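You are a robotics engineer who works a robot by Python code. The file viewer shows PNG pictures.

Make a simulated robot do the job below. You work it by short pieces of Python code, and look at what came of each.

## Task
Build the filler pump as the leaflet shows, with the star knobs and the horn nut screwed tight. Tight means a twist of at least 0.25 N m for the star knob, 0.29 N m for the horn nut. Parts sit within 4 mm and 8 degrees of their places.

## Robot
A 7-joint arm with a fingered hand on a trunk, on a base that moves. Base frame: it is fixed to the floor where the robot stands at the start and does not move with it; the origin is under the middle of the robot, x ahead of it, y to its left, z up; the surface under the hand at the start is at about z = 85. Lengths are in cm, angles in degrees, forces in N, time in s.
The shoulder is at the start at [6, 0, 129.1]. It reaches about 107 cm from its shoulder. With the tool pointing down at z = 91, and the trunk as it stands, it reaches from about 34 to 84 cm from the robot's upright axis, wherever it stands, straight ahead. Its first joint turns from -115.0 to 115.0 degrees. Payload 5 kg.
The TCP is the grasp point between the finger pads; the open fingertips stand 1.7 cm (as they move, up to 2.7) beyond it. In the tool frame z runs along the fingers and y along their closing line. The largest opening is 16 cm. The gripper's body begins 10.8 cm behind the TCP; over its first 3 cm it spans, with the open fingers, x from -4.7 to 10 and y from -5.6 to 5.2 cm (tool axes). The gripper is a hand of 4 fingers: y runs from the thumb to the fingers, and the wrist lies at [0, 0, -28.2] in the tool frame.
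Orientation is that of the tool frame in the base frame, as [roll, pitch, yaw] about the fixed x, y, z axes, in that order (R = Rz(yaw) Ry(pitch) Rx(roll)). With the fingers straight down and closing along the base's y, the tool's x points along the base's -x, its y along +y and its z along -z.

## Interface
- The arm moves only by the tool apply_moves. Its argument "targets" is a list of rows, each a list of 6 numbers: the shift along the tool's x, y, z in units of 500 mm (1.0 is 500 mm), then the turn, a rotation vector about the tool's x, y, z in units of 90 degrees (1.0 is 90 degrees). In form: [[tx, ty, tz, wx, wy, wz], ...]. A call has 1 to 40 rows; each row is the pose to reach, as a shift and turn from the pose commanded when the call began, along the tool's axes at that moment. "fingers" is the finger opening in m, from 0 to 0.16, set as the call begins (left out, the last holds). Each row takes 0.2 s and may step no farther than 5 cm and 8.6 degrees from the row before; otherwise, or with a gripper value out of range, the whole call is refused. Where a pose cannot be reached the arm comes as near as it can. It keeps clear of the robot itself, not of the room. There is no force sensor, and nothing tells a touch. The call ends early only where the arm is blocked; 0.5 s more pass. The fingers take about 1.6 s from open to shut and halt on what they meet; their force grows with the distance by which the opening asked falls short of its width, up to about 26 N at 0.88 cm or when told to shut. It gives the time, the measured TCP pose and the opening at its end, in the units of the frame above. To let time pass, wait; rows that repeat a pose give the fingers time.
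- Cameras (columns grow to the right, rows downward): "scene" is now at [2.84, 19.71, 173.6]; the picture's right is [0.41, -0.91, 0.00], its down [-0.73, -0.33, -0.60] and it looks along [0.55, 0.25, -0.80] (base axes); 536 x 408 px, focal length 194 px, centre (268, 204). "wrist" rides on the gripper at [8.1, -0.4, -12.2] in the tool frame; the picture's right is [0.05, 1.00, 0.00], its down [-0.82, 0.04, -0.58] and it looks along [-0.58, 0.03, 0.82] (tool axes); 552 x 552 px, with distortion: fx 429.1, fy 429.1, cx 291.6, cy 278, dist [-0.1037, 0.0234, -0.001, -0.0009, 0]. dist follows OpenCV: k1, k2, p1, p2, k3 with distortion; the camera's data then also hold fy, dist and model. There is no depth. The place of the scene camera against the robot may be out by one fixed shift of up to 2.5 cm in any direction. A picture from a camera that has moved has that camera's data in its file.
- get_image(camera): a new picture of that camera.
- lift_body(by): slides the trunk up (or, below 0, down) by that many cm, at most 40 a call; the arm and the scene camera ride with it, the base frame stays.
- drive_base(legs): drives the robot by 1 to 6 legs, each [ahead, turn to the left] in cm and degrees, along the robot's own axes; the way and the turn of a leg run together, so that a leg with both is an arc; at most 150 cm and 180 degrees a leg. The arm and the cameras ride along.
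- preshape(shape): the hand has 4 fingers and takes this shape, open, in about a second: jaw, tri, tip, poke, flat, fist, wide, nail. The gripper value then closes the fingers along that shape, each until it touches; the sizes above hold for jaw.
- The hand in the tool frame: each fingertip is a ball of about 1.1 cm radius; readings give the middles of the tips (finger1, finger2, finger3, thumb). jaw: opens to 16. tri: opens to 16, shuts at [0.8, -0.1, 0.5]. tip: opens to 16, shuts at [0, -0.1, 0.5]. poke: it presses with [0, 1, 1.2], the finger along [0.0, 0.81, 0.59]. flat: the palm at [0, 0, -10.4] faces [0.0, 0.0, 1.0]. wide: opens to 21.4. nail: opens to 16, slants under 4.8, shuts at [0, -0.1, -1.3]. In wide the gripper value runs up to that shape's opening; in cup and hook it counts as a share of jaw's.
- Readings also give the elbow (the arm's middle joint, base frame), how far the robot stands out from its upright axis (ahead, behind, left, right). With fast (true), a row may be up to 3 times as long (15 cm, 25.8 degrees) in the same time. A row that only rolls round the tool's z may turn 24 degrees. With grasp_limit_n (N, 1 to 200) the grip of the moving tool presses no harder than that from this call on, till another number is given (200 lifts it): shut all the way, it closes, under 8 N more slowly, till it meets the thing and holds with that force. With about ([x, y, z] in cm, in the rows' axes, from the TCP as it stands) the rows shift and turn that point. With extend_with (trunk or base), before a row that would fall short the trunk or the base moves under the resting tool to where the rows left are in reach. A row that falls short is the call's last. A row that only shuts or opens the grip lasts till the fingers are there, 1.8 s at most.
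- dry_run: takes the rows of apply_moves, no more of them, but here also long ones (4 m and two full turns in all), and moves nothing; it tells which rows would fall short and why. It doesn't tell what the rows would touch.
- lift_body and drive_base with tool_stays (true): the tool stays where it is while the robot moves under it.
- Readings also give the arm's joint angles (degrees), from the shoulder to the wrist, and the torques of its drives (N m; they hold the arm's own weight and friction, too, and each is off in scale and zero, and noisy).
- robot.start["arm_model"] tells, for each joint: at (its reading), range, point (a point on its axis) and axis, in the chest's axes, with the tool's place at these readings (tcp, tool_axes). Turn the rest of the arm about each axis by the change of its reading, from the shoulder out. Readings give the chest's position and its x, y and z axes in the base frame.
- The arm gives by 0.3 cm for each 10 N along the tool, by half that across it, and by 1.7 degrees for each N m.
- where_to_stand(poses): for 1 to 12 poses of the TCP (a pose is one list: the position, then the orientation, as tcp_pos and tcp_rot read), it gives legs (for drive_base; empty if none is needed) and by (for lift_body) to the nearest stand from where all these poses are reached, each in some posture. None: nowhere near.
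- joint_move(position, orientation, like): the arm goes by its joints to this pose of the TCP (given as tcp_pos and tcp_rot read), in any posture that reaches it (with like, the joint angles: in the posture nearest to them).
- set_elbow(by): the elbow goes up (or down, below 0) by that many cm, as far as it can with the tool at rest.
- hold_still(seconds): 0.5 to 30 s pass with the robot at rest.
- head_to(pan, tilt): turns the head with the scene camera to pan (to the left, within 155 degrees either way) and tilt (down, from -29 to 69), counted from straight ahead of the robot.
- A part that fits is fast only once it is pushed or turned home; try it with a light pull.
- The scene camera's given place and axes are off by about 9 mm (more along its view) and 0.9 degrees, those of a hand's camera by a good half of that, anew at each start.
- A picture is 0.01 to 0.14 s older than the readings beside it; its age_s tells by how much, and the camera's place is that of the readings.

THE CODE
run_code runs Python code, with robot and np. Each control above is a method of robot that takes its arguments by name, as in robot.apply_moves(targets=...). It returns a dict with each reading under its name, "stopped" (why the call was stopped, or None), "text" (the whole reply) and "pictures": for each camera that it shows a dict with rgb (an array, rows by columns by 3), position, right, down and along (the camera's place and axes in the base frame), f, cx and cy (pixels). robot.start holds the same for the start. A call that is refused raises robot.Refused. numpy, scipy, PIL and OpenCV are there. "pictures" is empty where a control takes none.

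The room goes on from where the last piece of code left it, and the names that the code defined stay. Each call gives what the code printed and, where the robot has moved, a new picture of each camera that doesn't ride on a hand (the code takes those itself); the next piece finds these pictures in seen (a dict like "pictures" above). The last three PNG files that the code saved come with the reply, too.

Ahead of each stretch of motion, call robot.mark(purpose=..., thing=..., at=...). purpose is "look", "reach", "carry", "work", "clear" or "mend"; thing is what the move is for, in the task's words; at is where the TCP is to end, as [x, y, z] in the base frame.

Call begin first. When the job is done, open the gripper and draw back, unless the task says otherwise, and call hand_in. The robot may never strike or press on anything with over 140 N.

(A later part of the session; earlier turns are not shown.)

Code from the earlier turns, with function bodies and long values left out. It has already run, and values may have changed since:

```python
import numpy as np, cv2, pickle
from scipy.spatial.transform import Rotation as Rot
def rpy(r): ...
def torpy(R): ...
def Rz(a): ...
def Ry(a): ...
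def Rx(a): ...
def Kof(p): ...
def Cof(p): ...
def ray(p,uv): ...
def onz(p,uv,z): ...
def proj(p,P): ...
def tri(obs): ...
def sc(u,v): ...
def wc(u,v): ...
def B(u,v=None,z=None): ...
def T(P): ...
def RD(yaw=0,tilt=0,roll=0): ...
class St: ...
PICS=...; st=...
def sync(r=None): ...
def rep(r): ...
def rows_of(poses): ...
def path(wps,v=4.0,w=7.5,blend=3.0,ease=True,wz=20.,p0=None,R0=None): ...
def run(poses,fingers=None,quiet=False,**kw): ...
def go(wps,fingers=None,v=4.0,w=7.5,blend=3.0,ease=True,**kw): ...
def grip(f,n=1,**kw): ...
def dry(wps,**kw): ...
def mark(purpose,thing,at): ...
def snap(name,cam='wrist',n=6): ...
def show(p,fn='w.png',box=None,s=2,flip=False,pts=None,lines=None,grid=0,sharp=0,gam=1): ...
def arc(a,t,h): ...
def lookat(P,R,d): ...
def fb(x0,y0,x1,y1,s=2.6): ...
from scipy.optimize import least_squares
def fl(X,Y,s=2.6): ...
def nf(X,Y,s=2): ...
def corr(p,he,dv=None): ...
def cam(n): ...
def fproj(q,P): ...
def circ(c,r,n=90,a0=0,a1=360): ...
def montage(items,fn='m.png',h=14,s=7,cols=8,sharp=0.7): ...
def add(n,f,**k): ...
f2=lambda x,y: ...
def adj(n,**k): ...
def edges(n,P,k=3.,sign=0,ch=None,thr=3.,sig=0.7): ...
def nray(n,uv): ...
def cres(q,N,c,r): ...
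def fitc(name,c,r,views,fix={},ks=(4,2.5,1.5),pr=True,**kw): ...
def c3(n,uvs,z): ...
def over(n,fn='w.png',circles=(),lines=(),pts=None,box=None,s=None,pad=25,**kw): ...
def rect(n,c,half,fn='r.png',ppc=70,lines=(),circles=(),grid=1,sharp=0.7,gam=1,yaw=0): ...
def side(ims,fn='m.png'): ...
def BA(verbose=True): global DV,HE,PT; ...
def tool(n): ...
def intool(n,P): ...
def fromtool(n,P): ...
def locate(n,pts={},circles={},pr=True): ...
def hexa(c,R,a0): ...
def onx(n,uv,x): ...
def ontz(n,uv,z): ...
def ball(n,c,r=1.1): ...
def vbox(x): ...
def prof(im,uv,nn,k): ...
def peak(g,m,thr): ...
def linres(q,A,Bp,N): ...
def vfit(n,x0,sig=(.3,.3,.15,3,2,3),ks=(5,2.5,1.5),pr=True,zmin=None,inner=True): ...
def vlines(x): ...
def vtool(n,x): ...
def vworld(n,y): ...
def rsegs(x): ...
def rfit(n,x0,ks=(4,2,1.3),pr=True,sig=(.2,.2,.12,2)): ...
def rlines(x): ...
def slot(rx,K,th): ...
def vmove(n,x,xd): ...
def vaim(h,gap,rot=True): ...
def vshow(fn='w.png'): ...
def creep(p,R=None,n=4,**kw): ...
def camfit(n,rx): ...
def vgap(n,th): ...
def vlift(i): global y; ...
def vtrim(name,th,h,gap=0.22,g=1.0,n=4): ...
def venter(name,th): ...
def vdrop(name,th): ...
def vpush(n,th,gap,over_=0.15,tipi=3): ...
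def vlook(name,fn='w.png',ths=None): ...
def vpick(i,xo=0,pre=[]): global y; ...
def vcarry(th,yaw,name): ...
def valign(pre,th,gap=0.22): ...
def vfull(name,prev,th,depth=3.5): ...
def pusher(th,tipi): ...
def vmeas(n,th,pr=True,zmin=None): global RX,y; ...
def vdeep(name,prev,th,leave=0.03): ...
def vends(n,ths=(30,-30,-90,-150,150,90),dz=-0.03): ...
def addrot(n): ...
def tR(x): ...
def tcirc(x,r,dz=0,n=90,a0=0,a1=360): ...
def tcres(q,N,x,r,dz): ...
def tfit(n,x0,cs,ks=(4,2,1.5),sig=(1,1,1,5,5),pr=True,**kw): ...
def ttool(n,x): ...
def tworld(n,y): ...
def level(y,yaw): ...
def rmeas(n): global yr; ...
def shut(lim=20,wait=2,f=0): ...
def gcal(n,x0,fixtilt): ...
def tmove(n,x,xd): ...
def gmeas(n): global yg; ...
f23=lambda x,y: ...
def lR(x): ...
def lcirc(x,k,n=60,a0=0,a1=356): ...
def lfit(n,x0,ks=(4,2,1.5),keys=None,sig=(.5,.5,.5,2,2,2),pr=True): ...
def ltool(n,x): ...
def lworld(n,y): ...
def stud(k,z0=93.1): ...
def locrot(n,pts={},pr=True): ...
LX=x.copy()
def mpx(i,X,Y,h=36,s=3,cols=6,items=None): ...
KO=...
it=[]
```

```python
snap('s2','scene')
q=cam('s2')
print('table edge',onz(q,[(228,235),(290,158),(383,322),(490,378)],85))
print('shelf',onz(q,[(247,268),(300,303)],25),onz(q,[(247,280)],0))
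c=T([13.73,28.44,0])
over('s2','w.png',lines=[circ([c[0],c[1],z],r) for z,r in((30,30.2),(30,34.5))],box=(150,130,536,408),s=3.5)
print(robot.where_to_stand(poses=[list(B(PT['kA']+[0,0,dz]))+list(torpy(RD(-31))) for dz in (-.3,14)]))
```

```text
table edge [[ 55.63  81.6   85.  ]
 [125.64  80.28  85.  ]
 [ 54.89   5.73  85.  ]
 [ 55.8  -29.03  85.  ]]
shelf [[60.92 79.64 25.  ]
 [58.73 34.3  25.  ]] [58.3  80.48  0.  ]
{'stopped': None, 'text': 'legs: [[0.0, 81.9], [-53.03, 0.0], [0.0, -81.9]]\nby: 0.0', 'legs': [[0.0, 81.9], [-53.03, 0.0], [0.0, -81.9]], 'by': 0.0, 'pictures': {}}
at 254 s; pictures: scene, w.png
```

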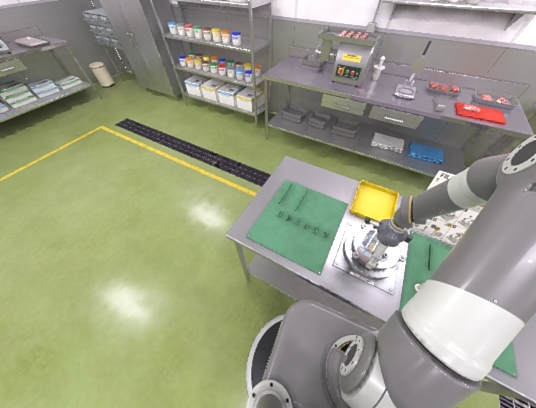

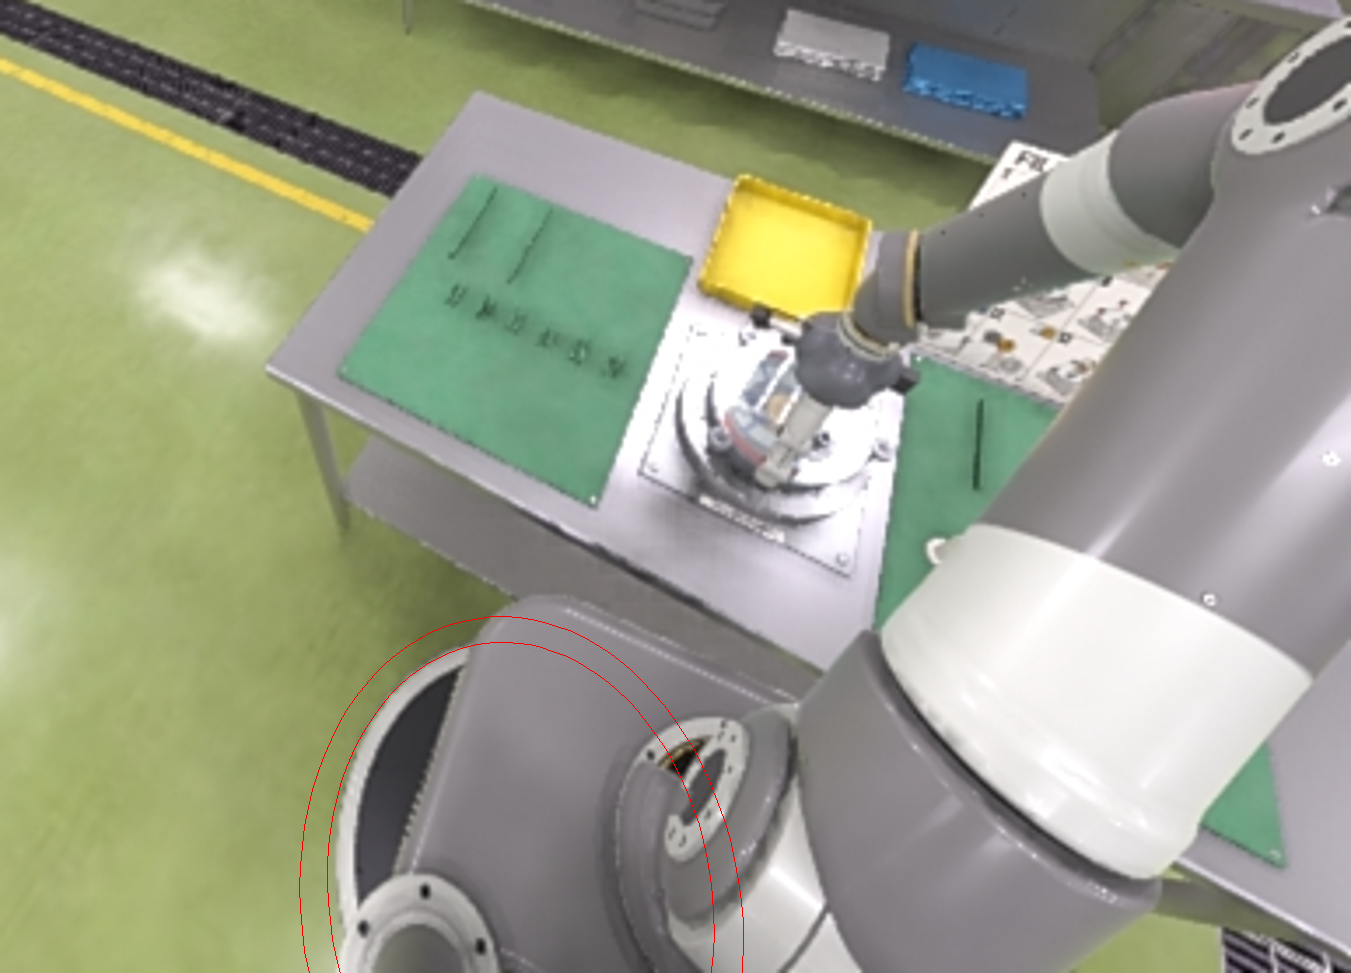

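```python
print('trunk corner',onz(cam('s2'),[(303,300),(290,308)],119)-c, onz(cam('s2'),[(303,300),(290,308)],110)-c)
src='''
KP=[1.86,0.18,0.0]
def kR(x): return Rot.from_rotvec([x[3],x[4],0],degrees=True).as_matrix()@Rz(x[5])
def krad(a,kp=None):
    kp=KP if kp is None else kp; return kp[0]+kp[1]*np.cos(6*a)+kp[2]*np.cos(12*a)
def kline(x,dz=0,n=144,kp=None):
    "x: top centre u,v,z, tilt u, tilt v, direction of a lobe"
    a=np.linspace(0,2*np.pi,n+1); r=krad(a,kp); return np.c_[r*np.cos(a),r*np.sin(a),np.full(n+1,dz)]@kR(x).T+x[:3]
def khole(x,r=.43,dz=0): return circ([0,0,dz],r,30)@kR(x).T+x[:3]
def kres(q,N,x,kp=None,hole=None):
    R=kR(x); o=(q['position']-x[:3])@R; v=N@Cof(q).T@R; t=-o[2]/v[:,2]; X=o+v*t[:,None]; a=np.arctan2(X[:,1],X[:,0]); rr=np.hypot(X[:,0],X[:,1])
    r=krad(a,kp) if hole is None else hole+0*a
    dr=(krad(a+.01,kp)-krad(a-.01,kp))/.02 if hole is None else 0*a
    e=np.c_[np.cos(a),np.sin(a),0*a]; tg=e*dr[:,None]+np.c_[-np.sin(a),np.cos(a),0*a]*r[:,None]
    nrm=np.cross(v,tg); nrm/=np.linalg.norm(nrm,axis=1,keepdims=True)
    return (rr-r)*np.abs((nrm*e).sum(1))/t*q['f']
def kedges(n,x,k,skip=None):
    P=kline(x)[:-1]; E=edges(n,P,k,thr=2.)
    if skip is not None and len(E):
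        X=intool(n,onz(cam(n),E,x[2]))-intool(n,x[:3]); E=E[np.abs(X[:,0])>skip]
    return E,edges(n,khole(x),min(k,3),thr=2.)
def kfit(n,x0,ks=(5,3,2,1.5),sig=(.5,.5,.3,2,2,8),skip=None,pr=True):
    q=cam(n); x0=np.array(x0,float); x=x0.copy()
    for k in ks:
        E,H=kedges(n,x,k,skip); N,M=nray(n,E),nray(n,H)
        x=least_squares(lambda x:np.r_[kres(q,N,x)/.3*np.sqrt(30/len(N)),kres(q,M,x,hole=KH)/.3*np.sqrt(8/len(M)),(x-x0)/np.array(sig)],x,loss='cauchy',f_scale=.6).x
    st.kE=np.vstack([E,H])
    if pr: print('knob',n,np.round(x,3).tolist(),len(N),round(float(np.median(np.abs(kres(q,N,x)))),2),len(M),round(float(np.median(np.abs(kres(q,M,x,hole=KH)))),2))
    return x
def kshow(n,x,fn='w.png',pad=45,**kw):
    return over(n,fn,lines=[kline(x),khole(x)],pad=pad,sharp=.7,gam=.7,**kw)
def ktool(n,x):
    t,R=tool(n); return (x[:3]-t)@R, R.T@kR(x)
def kworld(n,y):
    t,R=tool(n); M=R@y[1]; a=M[:,2]; x=np.r_[t+R@y[0],np.degrees(-np.arcsin(a[1])),np.degrees(np.arcsin(a[0])),0]
    D=kR(x).T@M; x[5]=np.degrees(np.arctan2(D[1,0],D[0,0])); return x
'''
open('h10.py','w').write(src); exec(src); KH=.43
KX={k:np.r_[PT[k],0,0,a] for k,a in (('kA',89),('kB',85),('kC',96))}
for rep_ in range(2):
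    D=[]
    for k in KX:
        for n in ('w3','c1'):
            xx=kfit(n,KX[k],ks=(2,1.5),sig=(.2,.2,.01,.01,.01,5)); E,H=kedges(n,xx,1.5); D.append((cam(n),nray(n,E),nray(n,H),xx))
    s=least_squares(lambda p:np.concatenate([np.r_[kres(q,N,xx,p[:3]),kres(q,M,xx,hole=p[3])] for q,N,M,xx in D]),KP+[KH],loss='cauchy',f_scale=.3).x
    KP=list(s[:3]);KH=s[3];print(np.round(s,3))
for i,k in enumerate(KX): KX[k]=(D[2*i][3]+D[2*i+1][3])/2
side([kshow('c1',D[2*i+1][3],None,pad=25,s=4) for i in range(3)])
```

```text
trunk corner [[ 14.51  16.91 119.  ]
 [ 11.2   19.01 119.  ]] [[ 16.75  16.47 110.  ]
 [ 12.89  18.92 110.  ]]
knob w3 [89.85, -29.929, 88.156, -0.0, -0.0, 88.286] 136 0.15 30 0.34
knob c1 [89.876, -29.362, 88.573, -0.0, -0.0, 88.331] 141 0.16 30 0.63
knob w3 [76.53, -20.293, 88.145, -0.0, -0.0, 81.001] 139 0.28 30 0.36
knob c1 [76.491, -20.277, 88.146, -0.0, 0.0, 80.728] 140 0.18 30 0.16
knob w3 [73.707, -28.996, 88.157, -0.0, -0.0, 96.522] 133 0.18 23 0.22
knob c1 [73.833, -28.772, 88.347, -0.0, -0.0, 96.563] 141 0.13 30 0.59
[1.87 0.18 0.01 0.4 ]
knob w3 [89.857, -29.926, 88.156, 0.0, -0.0, 88.283] 140 0.1 30 0.07
knob c1 [89.876, -29.476, 88.488, -0.0, -0.0, 88.285] 141 0.17 30 0.31
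knob w3 [76.535, -20.296, 88.144, 0.0, 0.0, 80.949] 139 0.26 30 0.7
knob c1 [76.497, -20.272, 88.145, -0.0, 0.0, 80.861] 139 0.2 30 0.23
knob w3 [73.707, -28.998, 88.156, 0.0, -0.0, 96.48] 135 0.14 23 0.13
knob c1 [73.662, -29.023, 88.157, -0.0, 0.0, 96.408] 141 0.11 30 0.16
[1.88 0.17 0.01 0.4 ]
at 254 s; pictures: m.png
```

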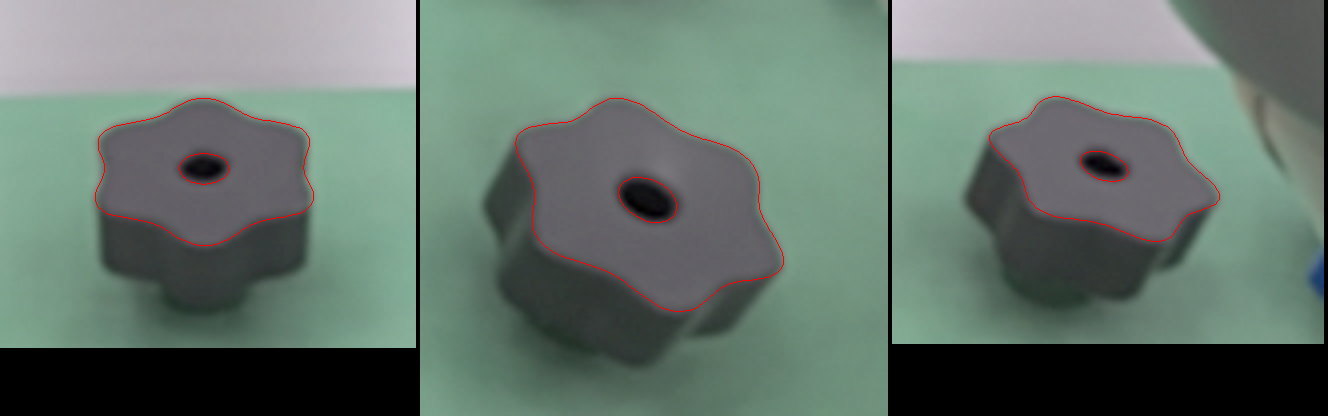

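```python
for k,a in (('kA',88.3),('kB',80.9),('kC',96.4)): KX[k]=np.r_[PT[k],0,0,a]
p=T(st.p).copy()
mark('clear','cover',B(p[0],p[1],105))
run([(B(p+[0,0,.3]),st.R)]*3,20.6)
print(st.last['fingertips'])
go([(B(p[0],p[1],105),None)],v=4)
snap('c8'); locrot('c8'); x=lfit('c8',LX)
show('c8','w.png',flip=True,s=2.6,sharp=.7)
```

```text
t=255.0 T [77.99 16.81 93.78] err [-0.04 -0.11  0.09] rot err [ 0.2  -0.18 -0.09] w 20.43 stop None
   q [ 16.2  40.7   7.3 115.  -20.2  27.9   4.5] tau [  0.08 -23.57   0.76  -6.18   0.1   -0.14   0.09]
[[2.97, 11.22, -0.75], [-0.02, 11.32, -0.83], [-3.0, 11.32, -0.92], [0.03, -11.53, -1.21]]
t=256.5 T [ 78.02  16.81 105.04] err [-0.01 -0.11  0.04] rot err [-0.08  0.05  0.01] w 20.49 stop None
   q [ 18.6  27.1  10.2 115.6 -20.3  43.3  -3.3] tau [  0.43 -20.15   1.37  -8.66  -0.03  -0.05   0.02]
dv c8 [ 0.04 -0.04  0.12 -0.01 -0.    0.08]
lid c8 [78.029, 16.911, 94.326, 0.372, -0.602, 0.01] {'inI': (68, 0.23), 'inO': (44, 0.27), 'spI': (71, 0.61), 'lugR': (66, 0.42), 'disc': (31, 0.89), 'lugNL': (23, 0.2)}
at 256 s; pictures: scene, w.png
```

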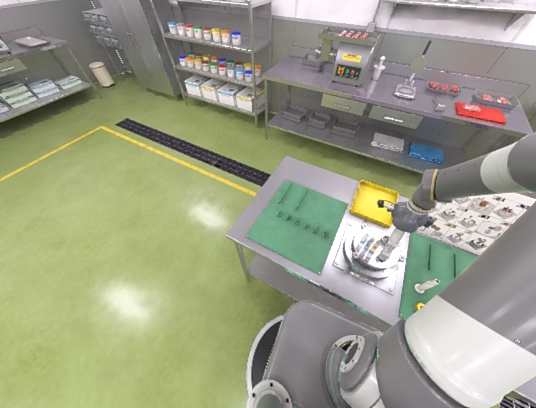

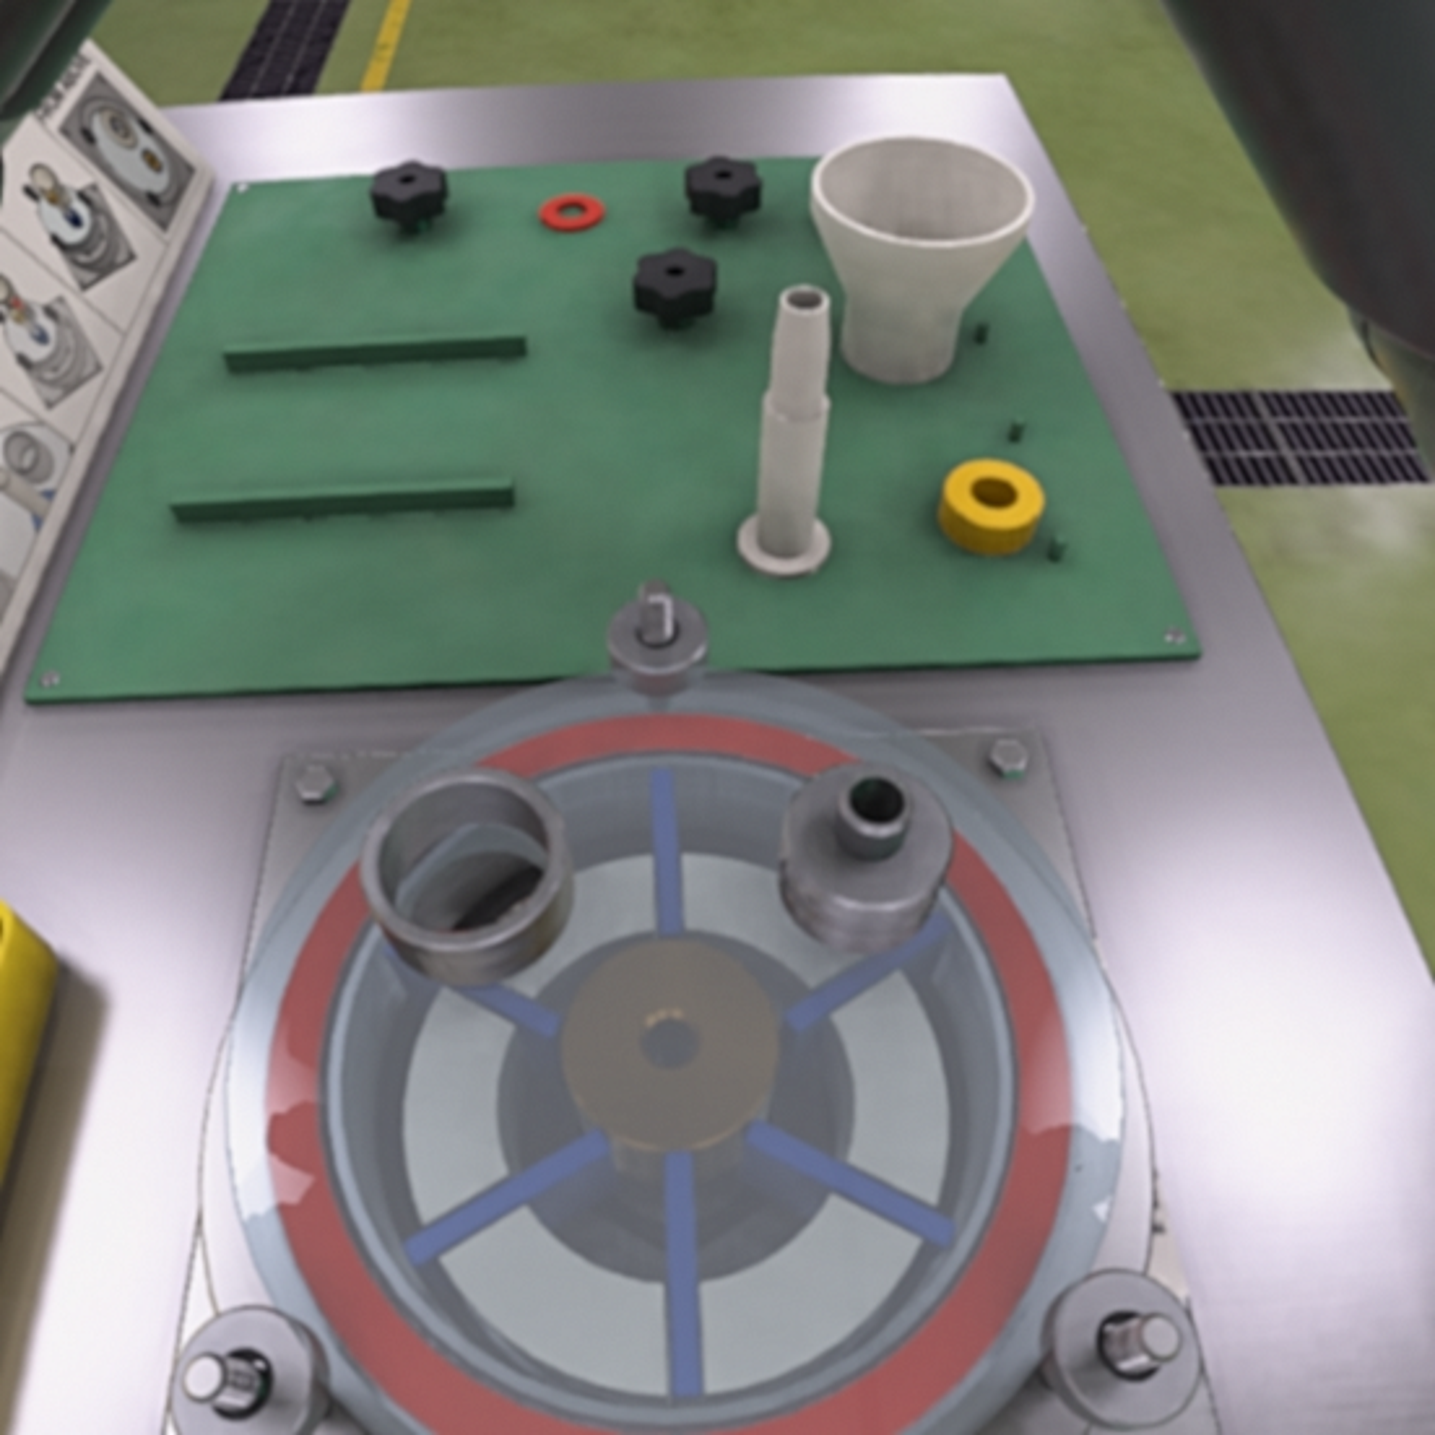

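```python
kb=KX['kB']
mark('reach','star knob',B(kb[0],kb[1],87.9))
r=robot.drive_base(legs=[[2,-30]]); sync(r); rep(r); print(r['robot x, y, heading'],r['text'][:200])
yaw=-39.1
r=go([(B(kb[0]+.5,kb[1]+1,104),RD(yaw-15)),(B(kb[0],kb[1],94.5),RD(yaw))],fingers=5.6)
print(r['fingertips'])
snap('k1'); x=kfit('k1',kb)
kshow('k1',x,box=(0,0,552,552),s=2.6)
```

```text
t=258.4 T [ 70.47 -10.69 105.05] err [0. 0. 0.] rot err [ 0. -0. -0.] w 20.49 stop None
   q [ 18.5  27.1  10.2 115.6 -20.3  43.3  -3.2] tau [  0.31 -21.13   0.64  -8.83  -0.1   -0.26   0.06]
[16.0, 28.81, -2.8] time: 258.4
tcp_pos: [69.11, 17.45, 105.05]
tcp_rot: [179.2, 0.8, 77.1]
gripper_width: 20.49
shape: wide
fingertips: [[3.02, 11.37, -0.85], [-0.05, 11.37, -0.84], [-2.99, 11.37, -0.87], [-0.01, -11.59
t=261.7 T [ 76.43 -20.38  94.36] err [-0.06 -0.11 -0.14] rot err [0.19 0.23 0.2 ] w 5.46 stop None
   q [ 31.3  52.3  23.2  92.6 -40.8  47.9 -83.4] tau [  0.15 -27.51   4.75  -8.83   0.03   0.03  -0.11]
[[2.99, 3.72, 0.6], [-0.05, 3.75, 0.55], [-3.01, 3.71, 0.55], [-0.04, -3.95, 0.36]]
knob k1 [76.351, -20.262, 88.474, 2.109, 2.762, 81.431] 138 0.2 25 0.33
at 262 s; pictures: scene, w.png
```

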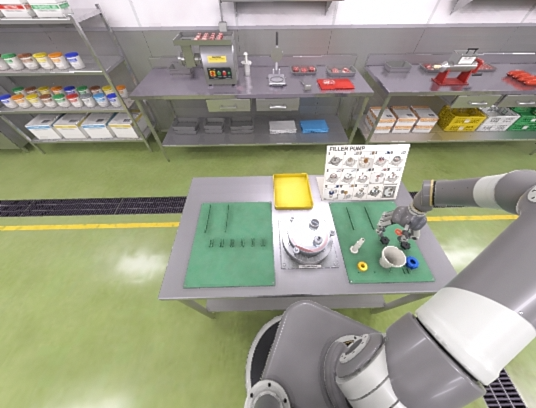

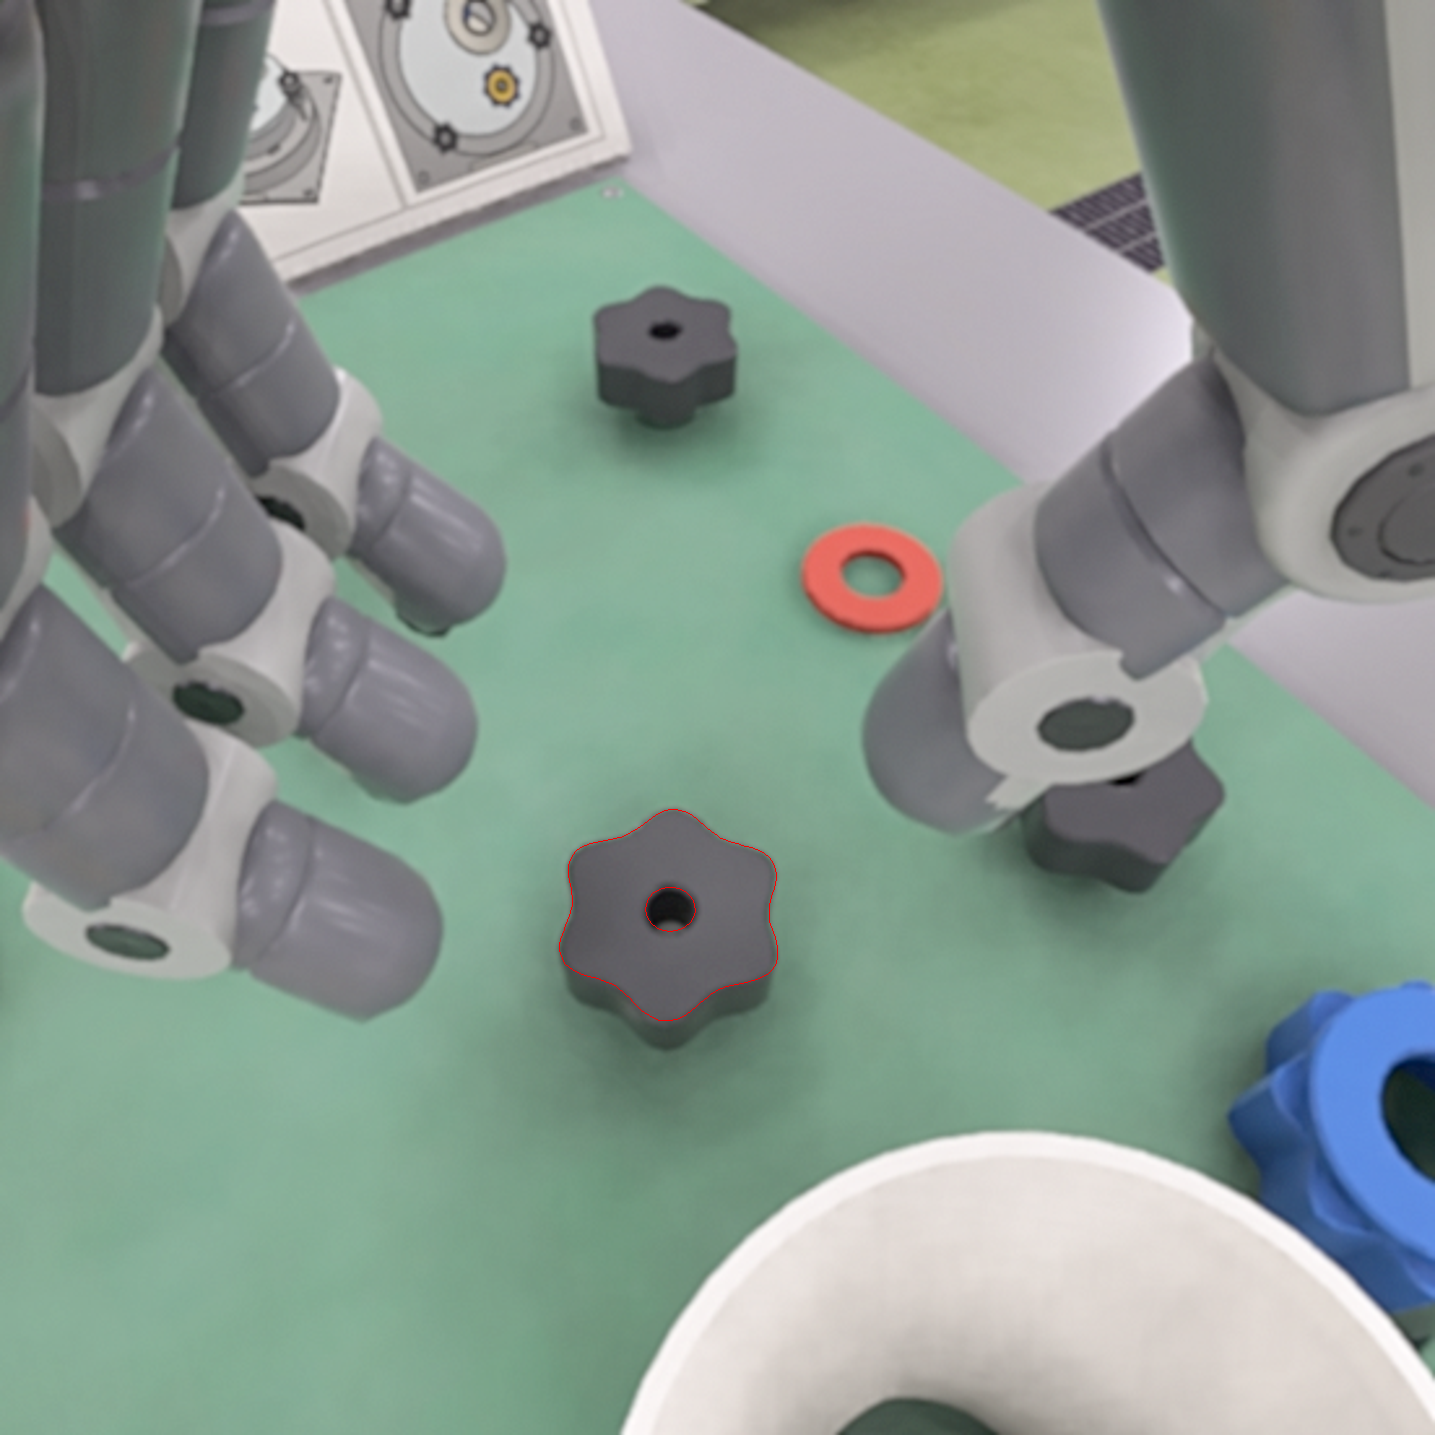

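```python
src='''
def rob(r,c=.6): return np.sign(r)*c*np.sqrt(np.log1p((r/c)**2))
def kfit(n,x0,ks=(5,3,2,1.5),sig=(.5,.5,.3,2,2,8),skip=None,pr=True):
    q=cam(n); x0=np.array(x0,float); x=x0.copy()
    for k in ks:
        E,H=kedges(n,x,k,skip); N,M=nray(n,E),nray(n,H)
        x=least_squares(lambda x:np.r_[rob(kres(q,N,x))/.3*np.sqrt(30/len(N)),rob(kres(q,M,x,hole=KH))/.3*np.sqrt(8/len(M)),(x-x0)/np.array(sig)],x).x
    st.kE=np.vstack([E,H])
    if pr: print('knob',n,np.round(x,3).tolist(),len(N),round(float(np.median(np.abs(kres(q,N,x)))),2),len(M),round(float(np.median(np.abs(kres(q,M,x,hole=KH)))),2))
    return x
'''
open('h10.py','a').write(src); exec(src)
FIX=(.5,.5,.005,.01,.01,8)
x=kfit('k1',kb,sig=FIX); xa=kfit('k1',KX['kA'],sig=FIX); kfit('k1',x,sig=(.5,.5,.5,.01,.01,8))
print(kb,KX['kA'],onz(cam('k1'),fl(612,193),85.5),PT['mRfr'])
E,H=kedges('k1',x,1.5); N,M=nray('k1',E),nray('k1',H); q=cam('k1')
print(np.round(least_squares(lambda p:np.r_[kres(q,N,x,p[:3]),kres(q,M,x,hole=p[3])],KP+[KH],loss='cauchy',f_scale=.3).x,3),np.round(KP,3),KH)
print('in tool',ktool('k1',x)[0])
for nm,uv,xx in (('f1',(128,942),4.0),('f2',(208,703),1.0),('f3',(282,512),-2),('th',(1085,724),1.3),('f1 out',(24,910),4.0),('f1 in',(230,968),4.),('th out',(1205,690),1.3),('th in',(968,735),1.3),('th2',(1420,515),1.5)):
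    print(nm,onx('k1',fl(*uv),xx))
```

```text
knob k1 [76.468, -20.348, 88.144, 0.0, 0.0, 81.453] 140 0.39 25 0.54
knob k1 [89.878, -29.97, 88.157, -0.001, -0.001, 88.068] 132 0.29 30 0.21
knob k1 [76.442, -20.328, 88.208, 0.001, 0.001, 81.377] 142 0.48 25 0.49
[ 76.49 -20.27  88.14   0.     0.    80.9 ] [ 89.87 -29.93  88.16   0.     0.    88.3 ] [100.4  -35.34  85.5 ] [100.42 -35.38  85.5 ]
[1.87 0.19 0.01 0.41] [1.88 0.17 0.01] 0.3988790393291193
in tool [-0.09 -0.03  6.2 ]
f1 [ 4.    5.52 -1.04]
f2 [ 1.    5.42 -1.21]
f3 [-2.    5.22 -1.42]
th [ 1.3  -4.69 -1.88]
f1 out [ 4.    6.37 -1.71]
f1 in [ 4.    4.58 -0.47]
th out [ 1.3  -5.77 -2.59]
th in [ 1.3  -3.46 -1.58]
th2 [ 1.5  -6.53 -5.43]
at 262 s; pictures: none, as the robot has not moved
```

```python
t,R=tool('k1'); print(t,T(st.p))
tgt=np.array([x[0],x[1],87.92])
r=go([(B(tgt),RD(x[5]-120))],v=2.5,fingers=5.0)
snap('k2'); x2=kfit('k2',x,sig=FIX,skip=.0); print(ktool('k2',x2)[0]); kfit('k2',x2)
kshow('k2',x2,box=(0,0,552,552),s=2.6)
```

```text
[ 76.43 -20.27  94.34] [ 76.49 -20.27  94.5 ]
t=263.3 T [ 76.37 -20.35  87.88] err [-0.1  -0.01 -0.04] rot err [ 0.19  0.23 -0.05] w 5.07 stop None
   q [ 29.5  59.4  20.7  90.  -41.8  42.7 -80.9] tau [ -0.12 -28.29   4.68  -7.84  -0.04  -0.14  -0.05]
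knob k2 [76.498, -20.204, 88.145, 0.001, -0.0, 81.083] 137 0.44 29 1.12
[-0.06  0.08 -0.34]
knob k2 [76.478, -20.201, 88.171, 1.76, -1.103, 81.531] 133 0.24 29 1.11
at 263 s; pictures: scene, w.png
```

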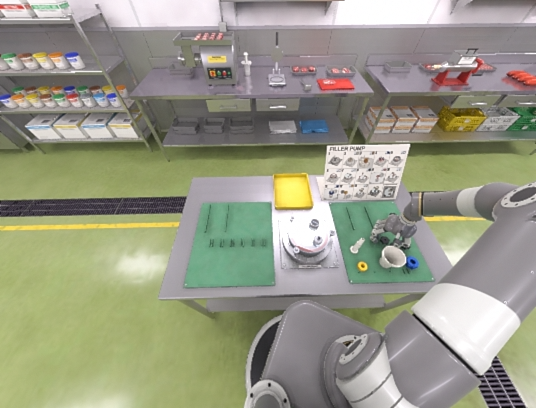

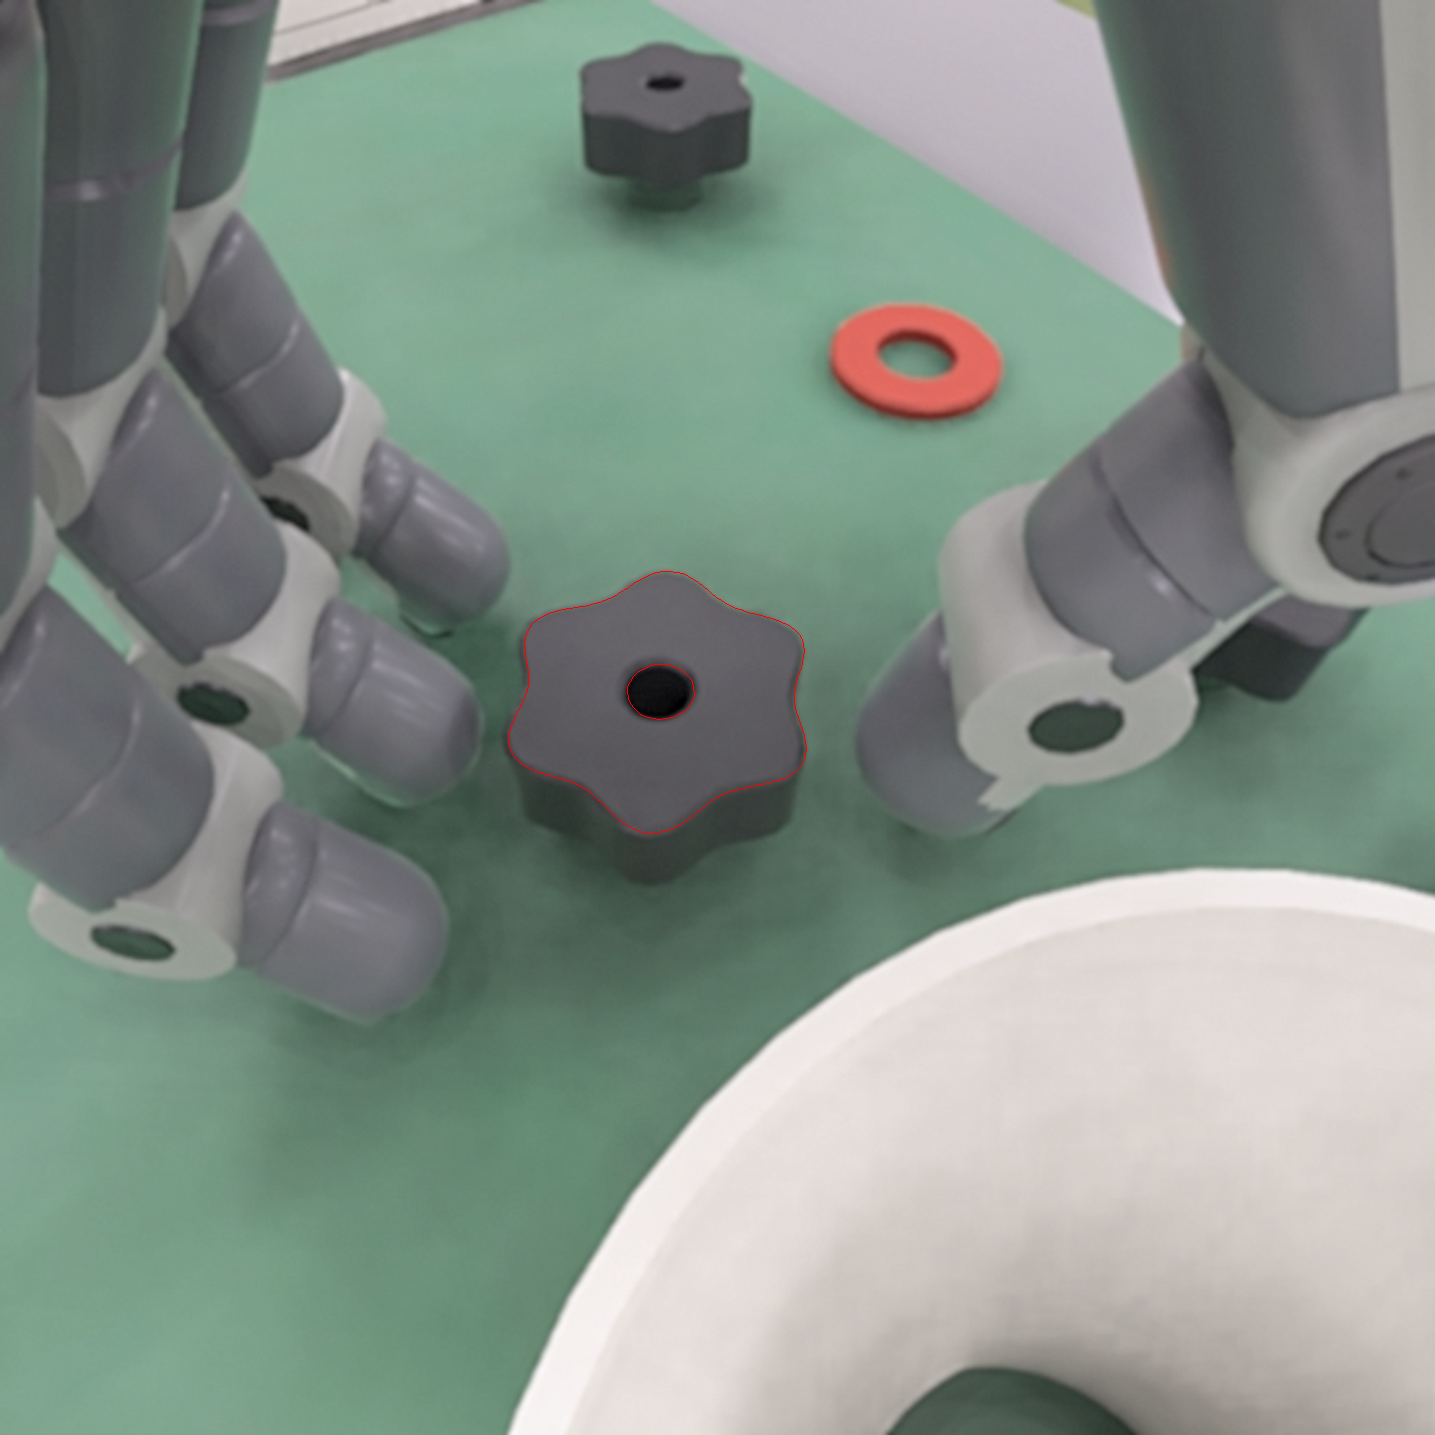

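```python
r=grip(2.3,n=2,grasp_limit_n=200); print(r['fingertips'])
snap('k3'); x3=kfit('k3',x2,skip=.6); print(ktool('k3',x3)[0]); print(robot.get_image(camera='wrist')['text'][:400])
kshow('k3',x3,pad=120)
```

```text
t=264.8 T [ 76.36 -20.37  87.88] err [-0.11 -0.03 -0.04] rot err [0.19 0.23 0.15] w 2.69 stop None
   q [ 29.6  59.4  20.7  90.  -41.8  42.7 -80.9] tau [  0.21 -28.63   3.77  -7.83   0.04  -0.11  -0.09]
[[3.05, 1.36, 0.33], [-0.03, 3.19, 0.65], [-2.99, 1.34, 0.29], [0.0, -2.1, 0.2]]
knob k3 [76.067, -19.976, 88.602, -1.512, 2.567, 80.177] 25 0.43 5 0.42
[ 0.43  0.   -0.79]
taken
at 265 s; pictures: scene, w.png
```

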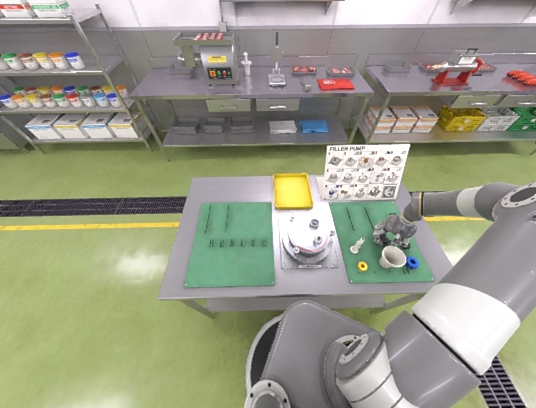

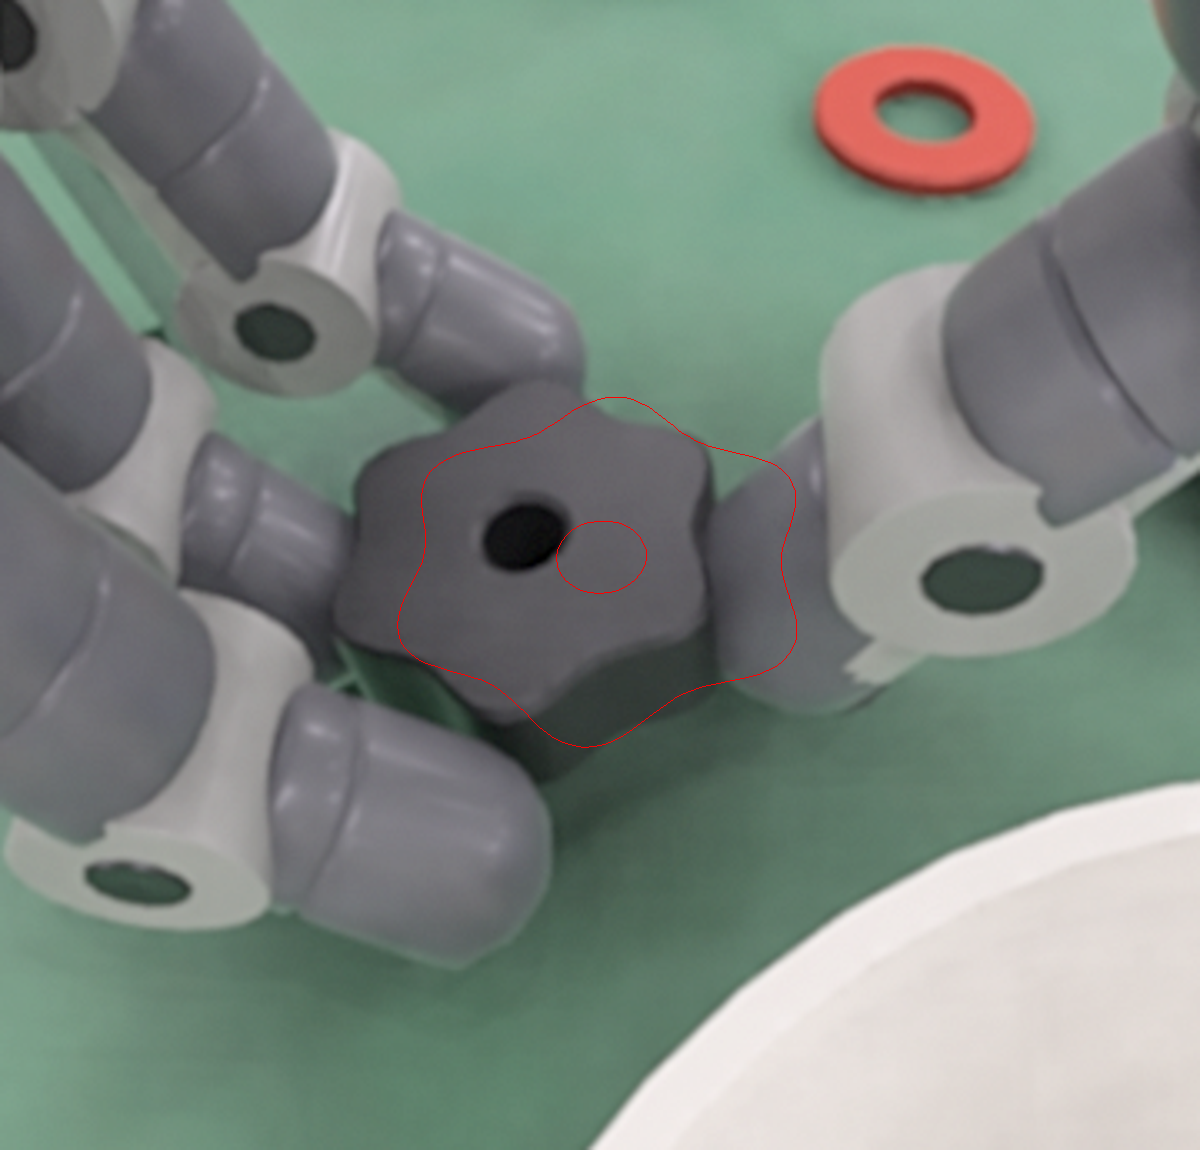

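```python
t,R=tool('k3')
def pz(X,Y,box,s): return np.array([box[2]-.5-(X+.5)/s,box[3]-.5-(Y+.5)/s])
q=cam('k3'); A=np.vstack([fproj(q,kline(x3)),fproj(q,khole(x3))]); box=[int(b) for b in np.clip(np.r_[A.min(0)-120,A.max(0)+120],0,552)]; s=min(8,1200/max(A.max(0)-A.min(0)+240))
tips=[(545,381),(690,440),(700,625),(512,720),(337,615),(365,468)]; hole=(526,535)
U=np.array([pz(*p,box,s) for p in tips+[hole]])
def f(x):
    a=np.radians(np.arange(6)*-60.); P=np.vstack([np.c_[2.05*np.cos(a),2.05*np.sin(a),0*a],[0,0,0]])@kR(x).T+x[:3]
    return (fproj(q,P)-U).ravel()
best=None
for tl in ((0,0),(-15,10),(15,-10),(10,15),(-10,-15)):
    s_=least_squares(f,np.r_[x2[:3],tl,-39.]); print(np.round(s_.x,2),s_.cost)
    if best is None or s_.cost<best.cost: best=s_
x3=kfit('k3',best.x,ks=(3,2,1.5),sig=(.5,.5,.5,8,8,8)); print(ktool('k3',x3))
over('k3','w.png',lines=[kline(x3),khole(x3),kline(x3,-1.5),khole(x3,.9,-2.7)],pad=60,sharp=.7,gam=.6)
r=robot.hold_still(seconds=.5) if False else None
```

```text
[ 77.1  -19.74  87.99  -5.88   1.71 -38.09] 22.116702183699825
[ 77.1  -19.74  87.99  -5.88   1.71 -38.09] 22.116702183168133
[ 77.1  -19.74  87.99  -5.88   1.71 -38.09] 22.116702182953183
[ 77.1  -19.74  87.99  -5.88   1.71 -38.09] 22.1167021829911
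[ 77.1  -19.74  87.99  -5.88   1.71 -38.09] 22.11670218473599
knob k3 [77.071, -19.714, 88.086, -6.298, 4.51, -38.583] 121 0.18 27 0.61
(array([-0.2 ,  0.83, -0.28]), array([[-1.  , -0.  ,  0.01],
       [-0.  ,  0.99,  0.13],
       [-0.01,  0.13, -0.99]]))
at 265 s; pictures: w.png
```

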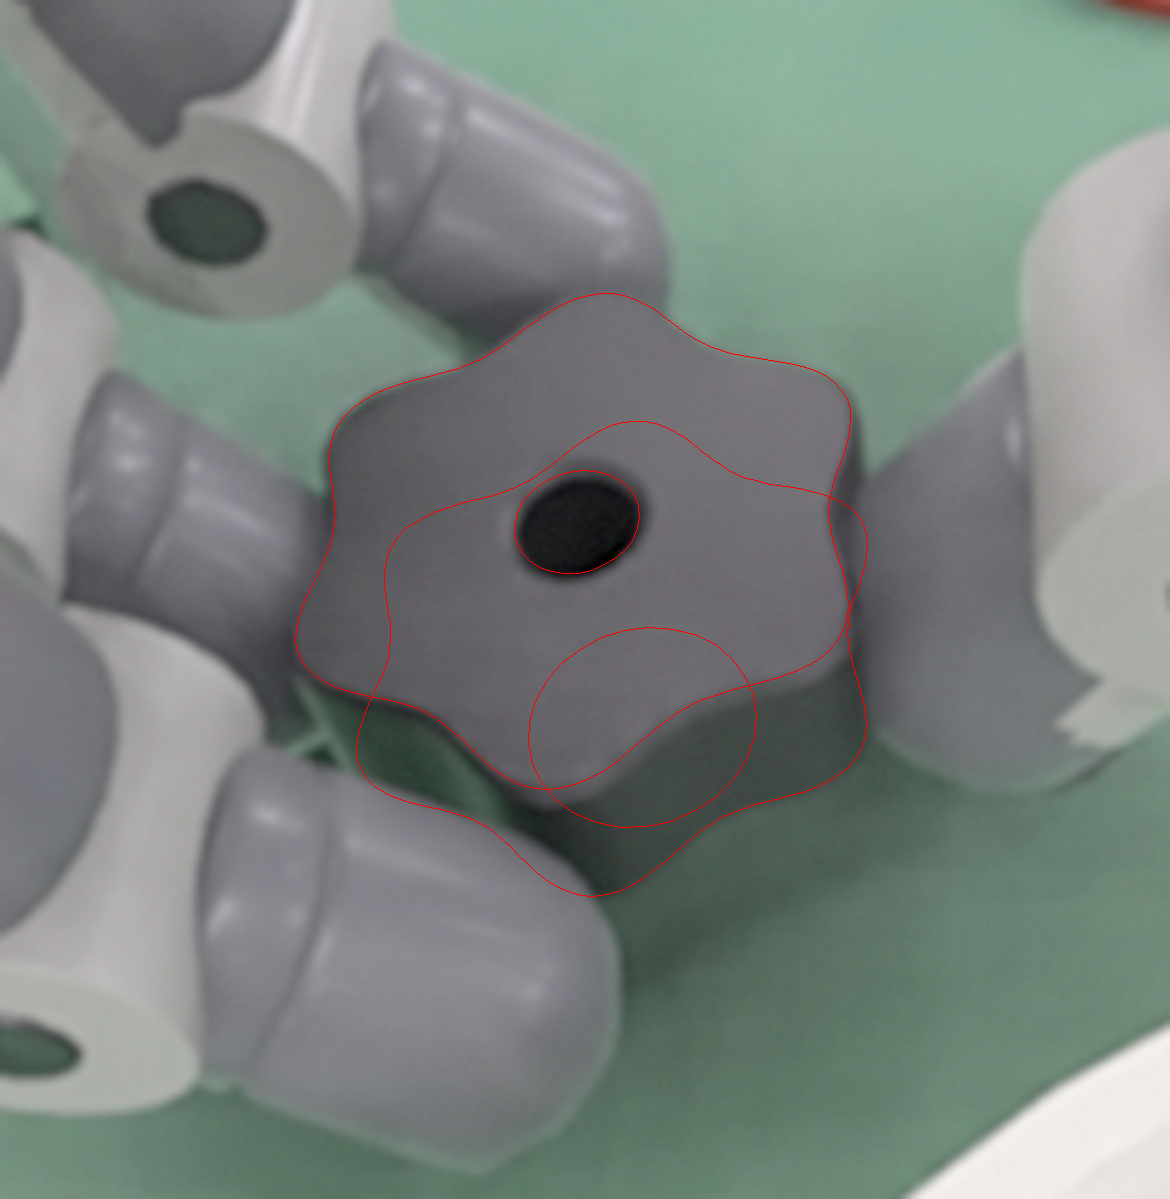

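```python
def enh(n,box,s=7,lo=20,hi=150):
    im=PICS[n]['rgb'].astype(np.float32); im=im+.7*(im-cv2.GaussianBlur(im,(0,0),1.3)); im=np.clip((im-lo)/(hi-lo),0,1)*255
    p=dict(PICS[n]); p['rgb']=im.astype(np.uint8); return p
def kenh(n,x,lines,s=5,pad=30,hi=150):
    q=cam(n); L=[fproj(q,l) for l in lines]; A=fproj(q,kline(x)); box=np.clip(np.r_[A.min(0)-pad,A.max(0)+pad],0,552)
    return show(enh(n,box,hi=hi),None,box,s,flip=True,lines=L)
side([kenh('k2',x2,[],s=4),kenh('k2',x2,[kline(x2),kline(x2,-1.5),khole(x2)],s=4)])
xa2=kfit('k2',KX['kA'],sig=FIX)
side([kenh('k2',xa2,[],s=6),kenh('k2',xa2,[kline(xa2),kline(xa2,-1.5),khole(xa2),khole(xa2,.9,-2.7)],s=6)],'m2.png')
```

```text
knob k2 [89.859, -29.81, 88.157, -0.001, -0.002, 88.737] 134 0.41 30 0.4
at 265 s; pictures: m.png, m2.png
```

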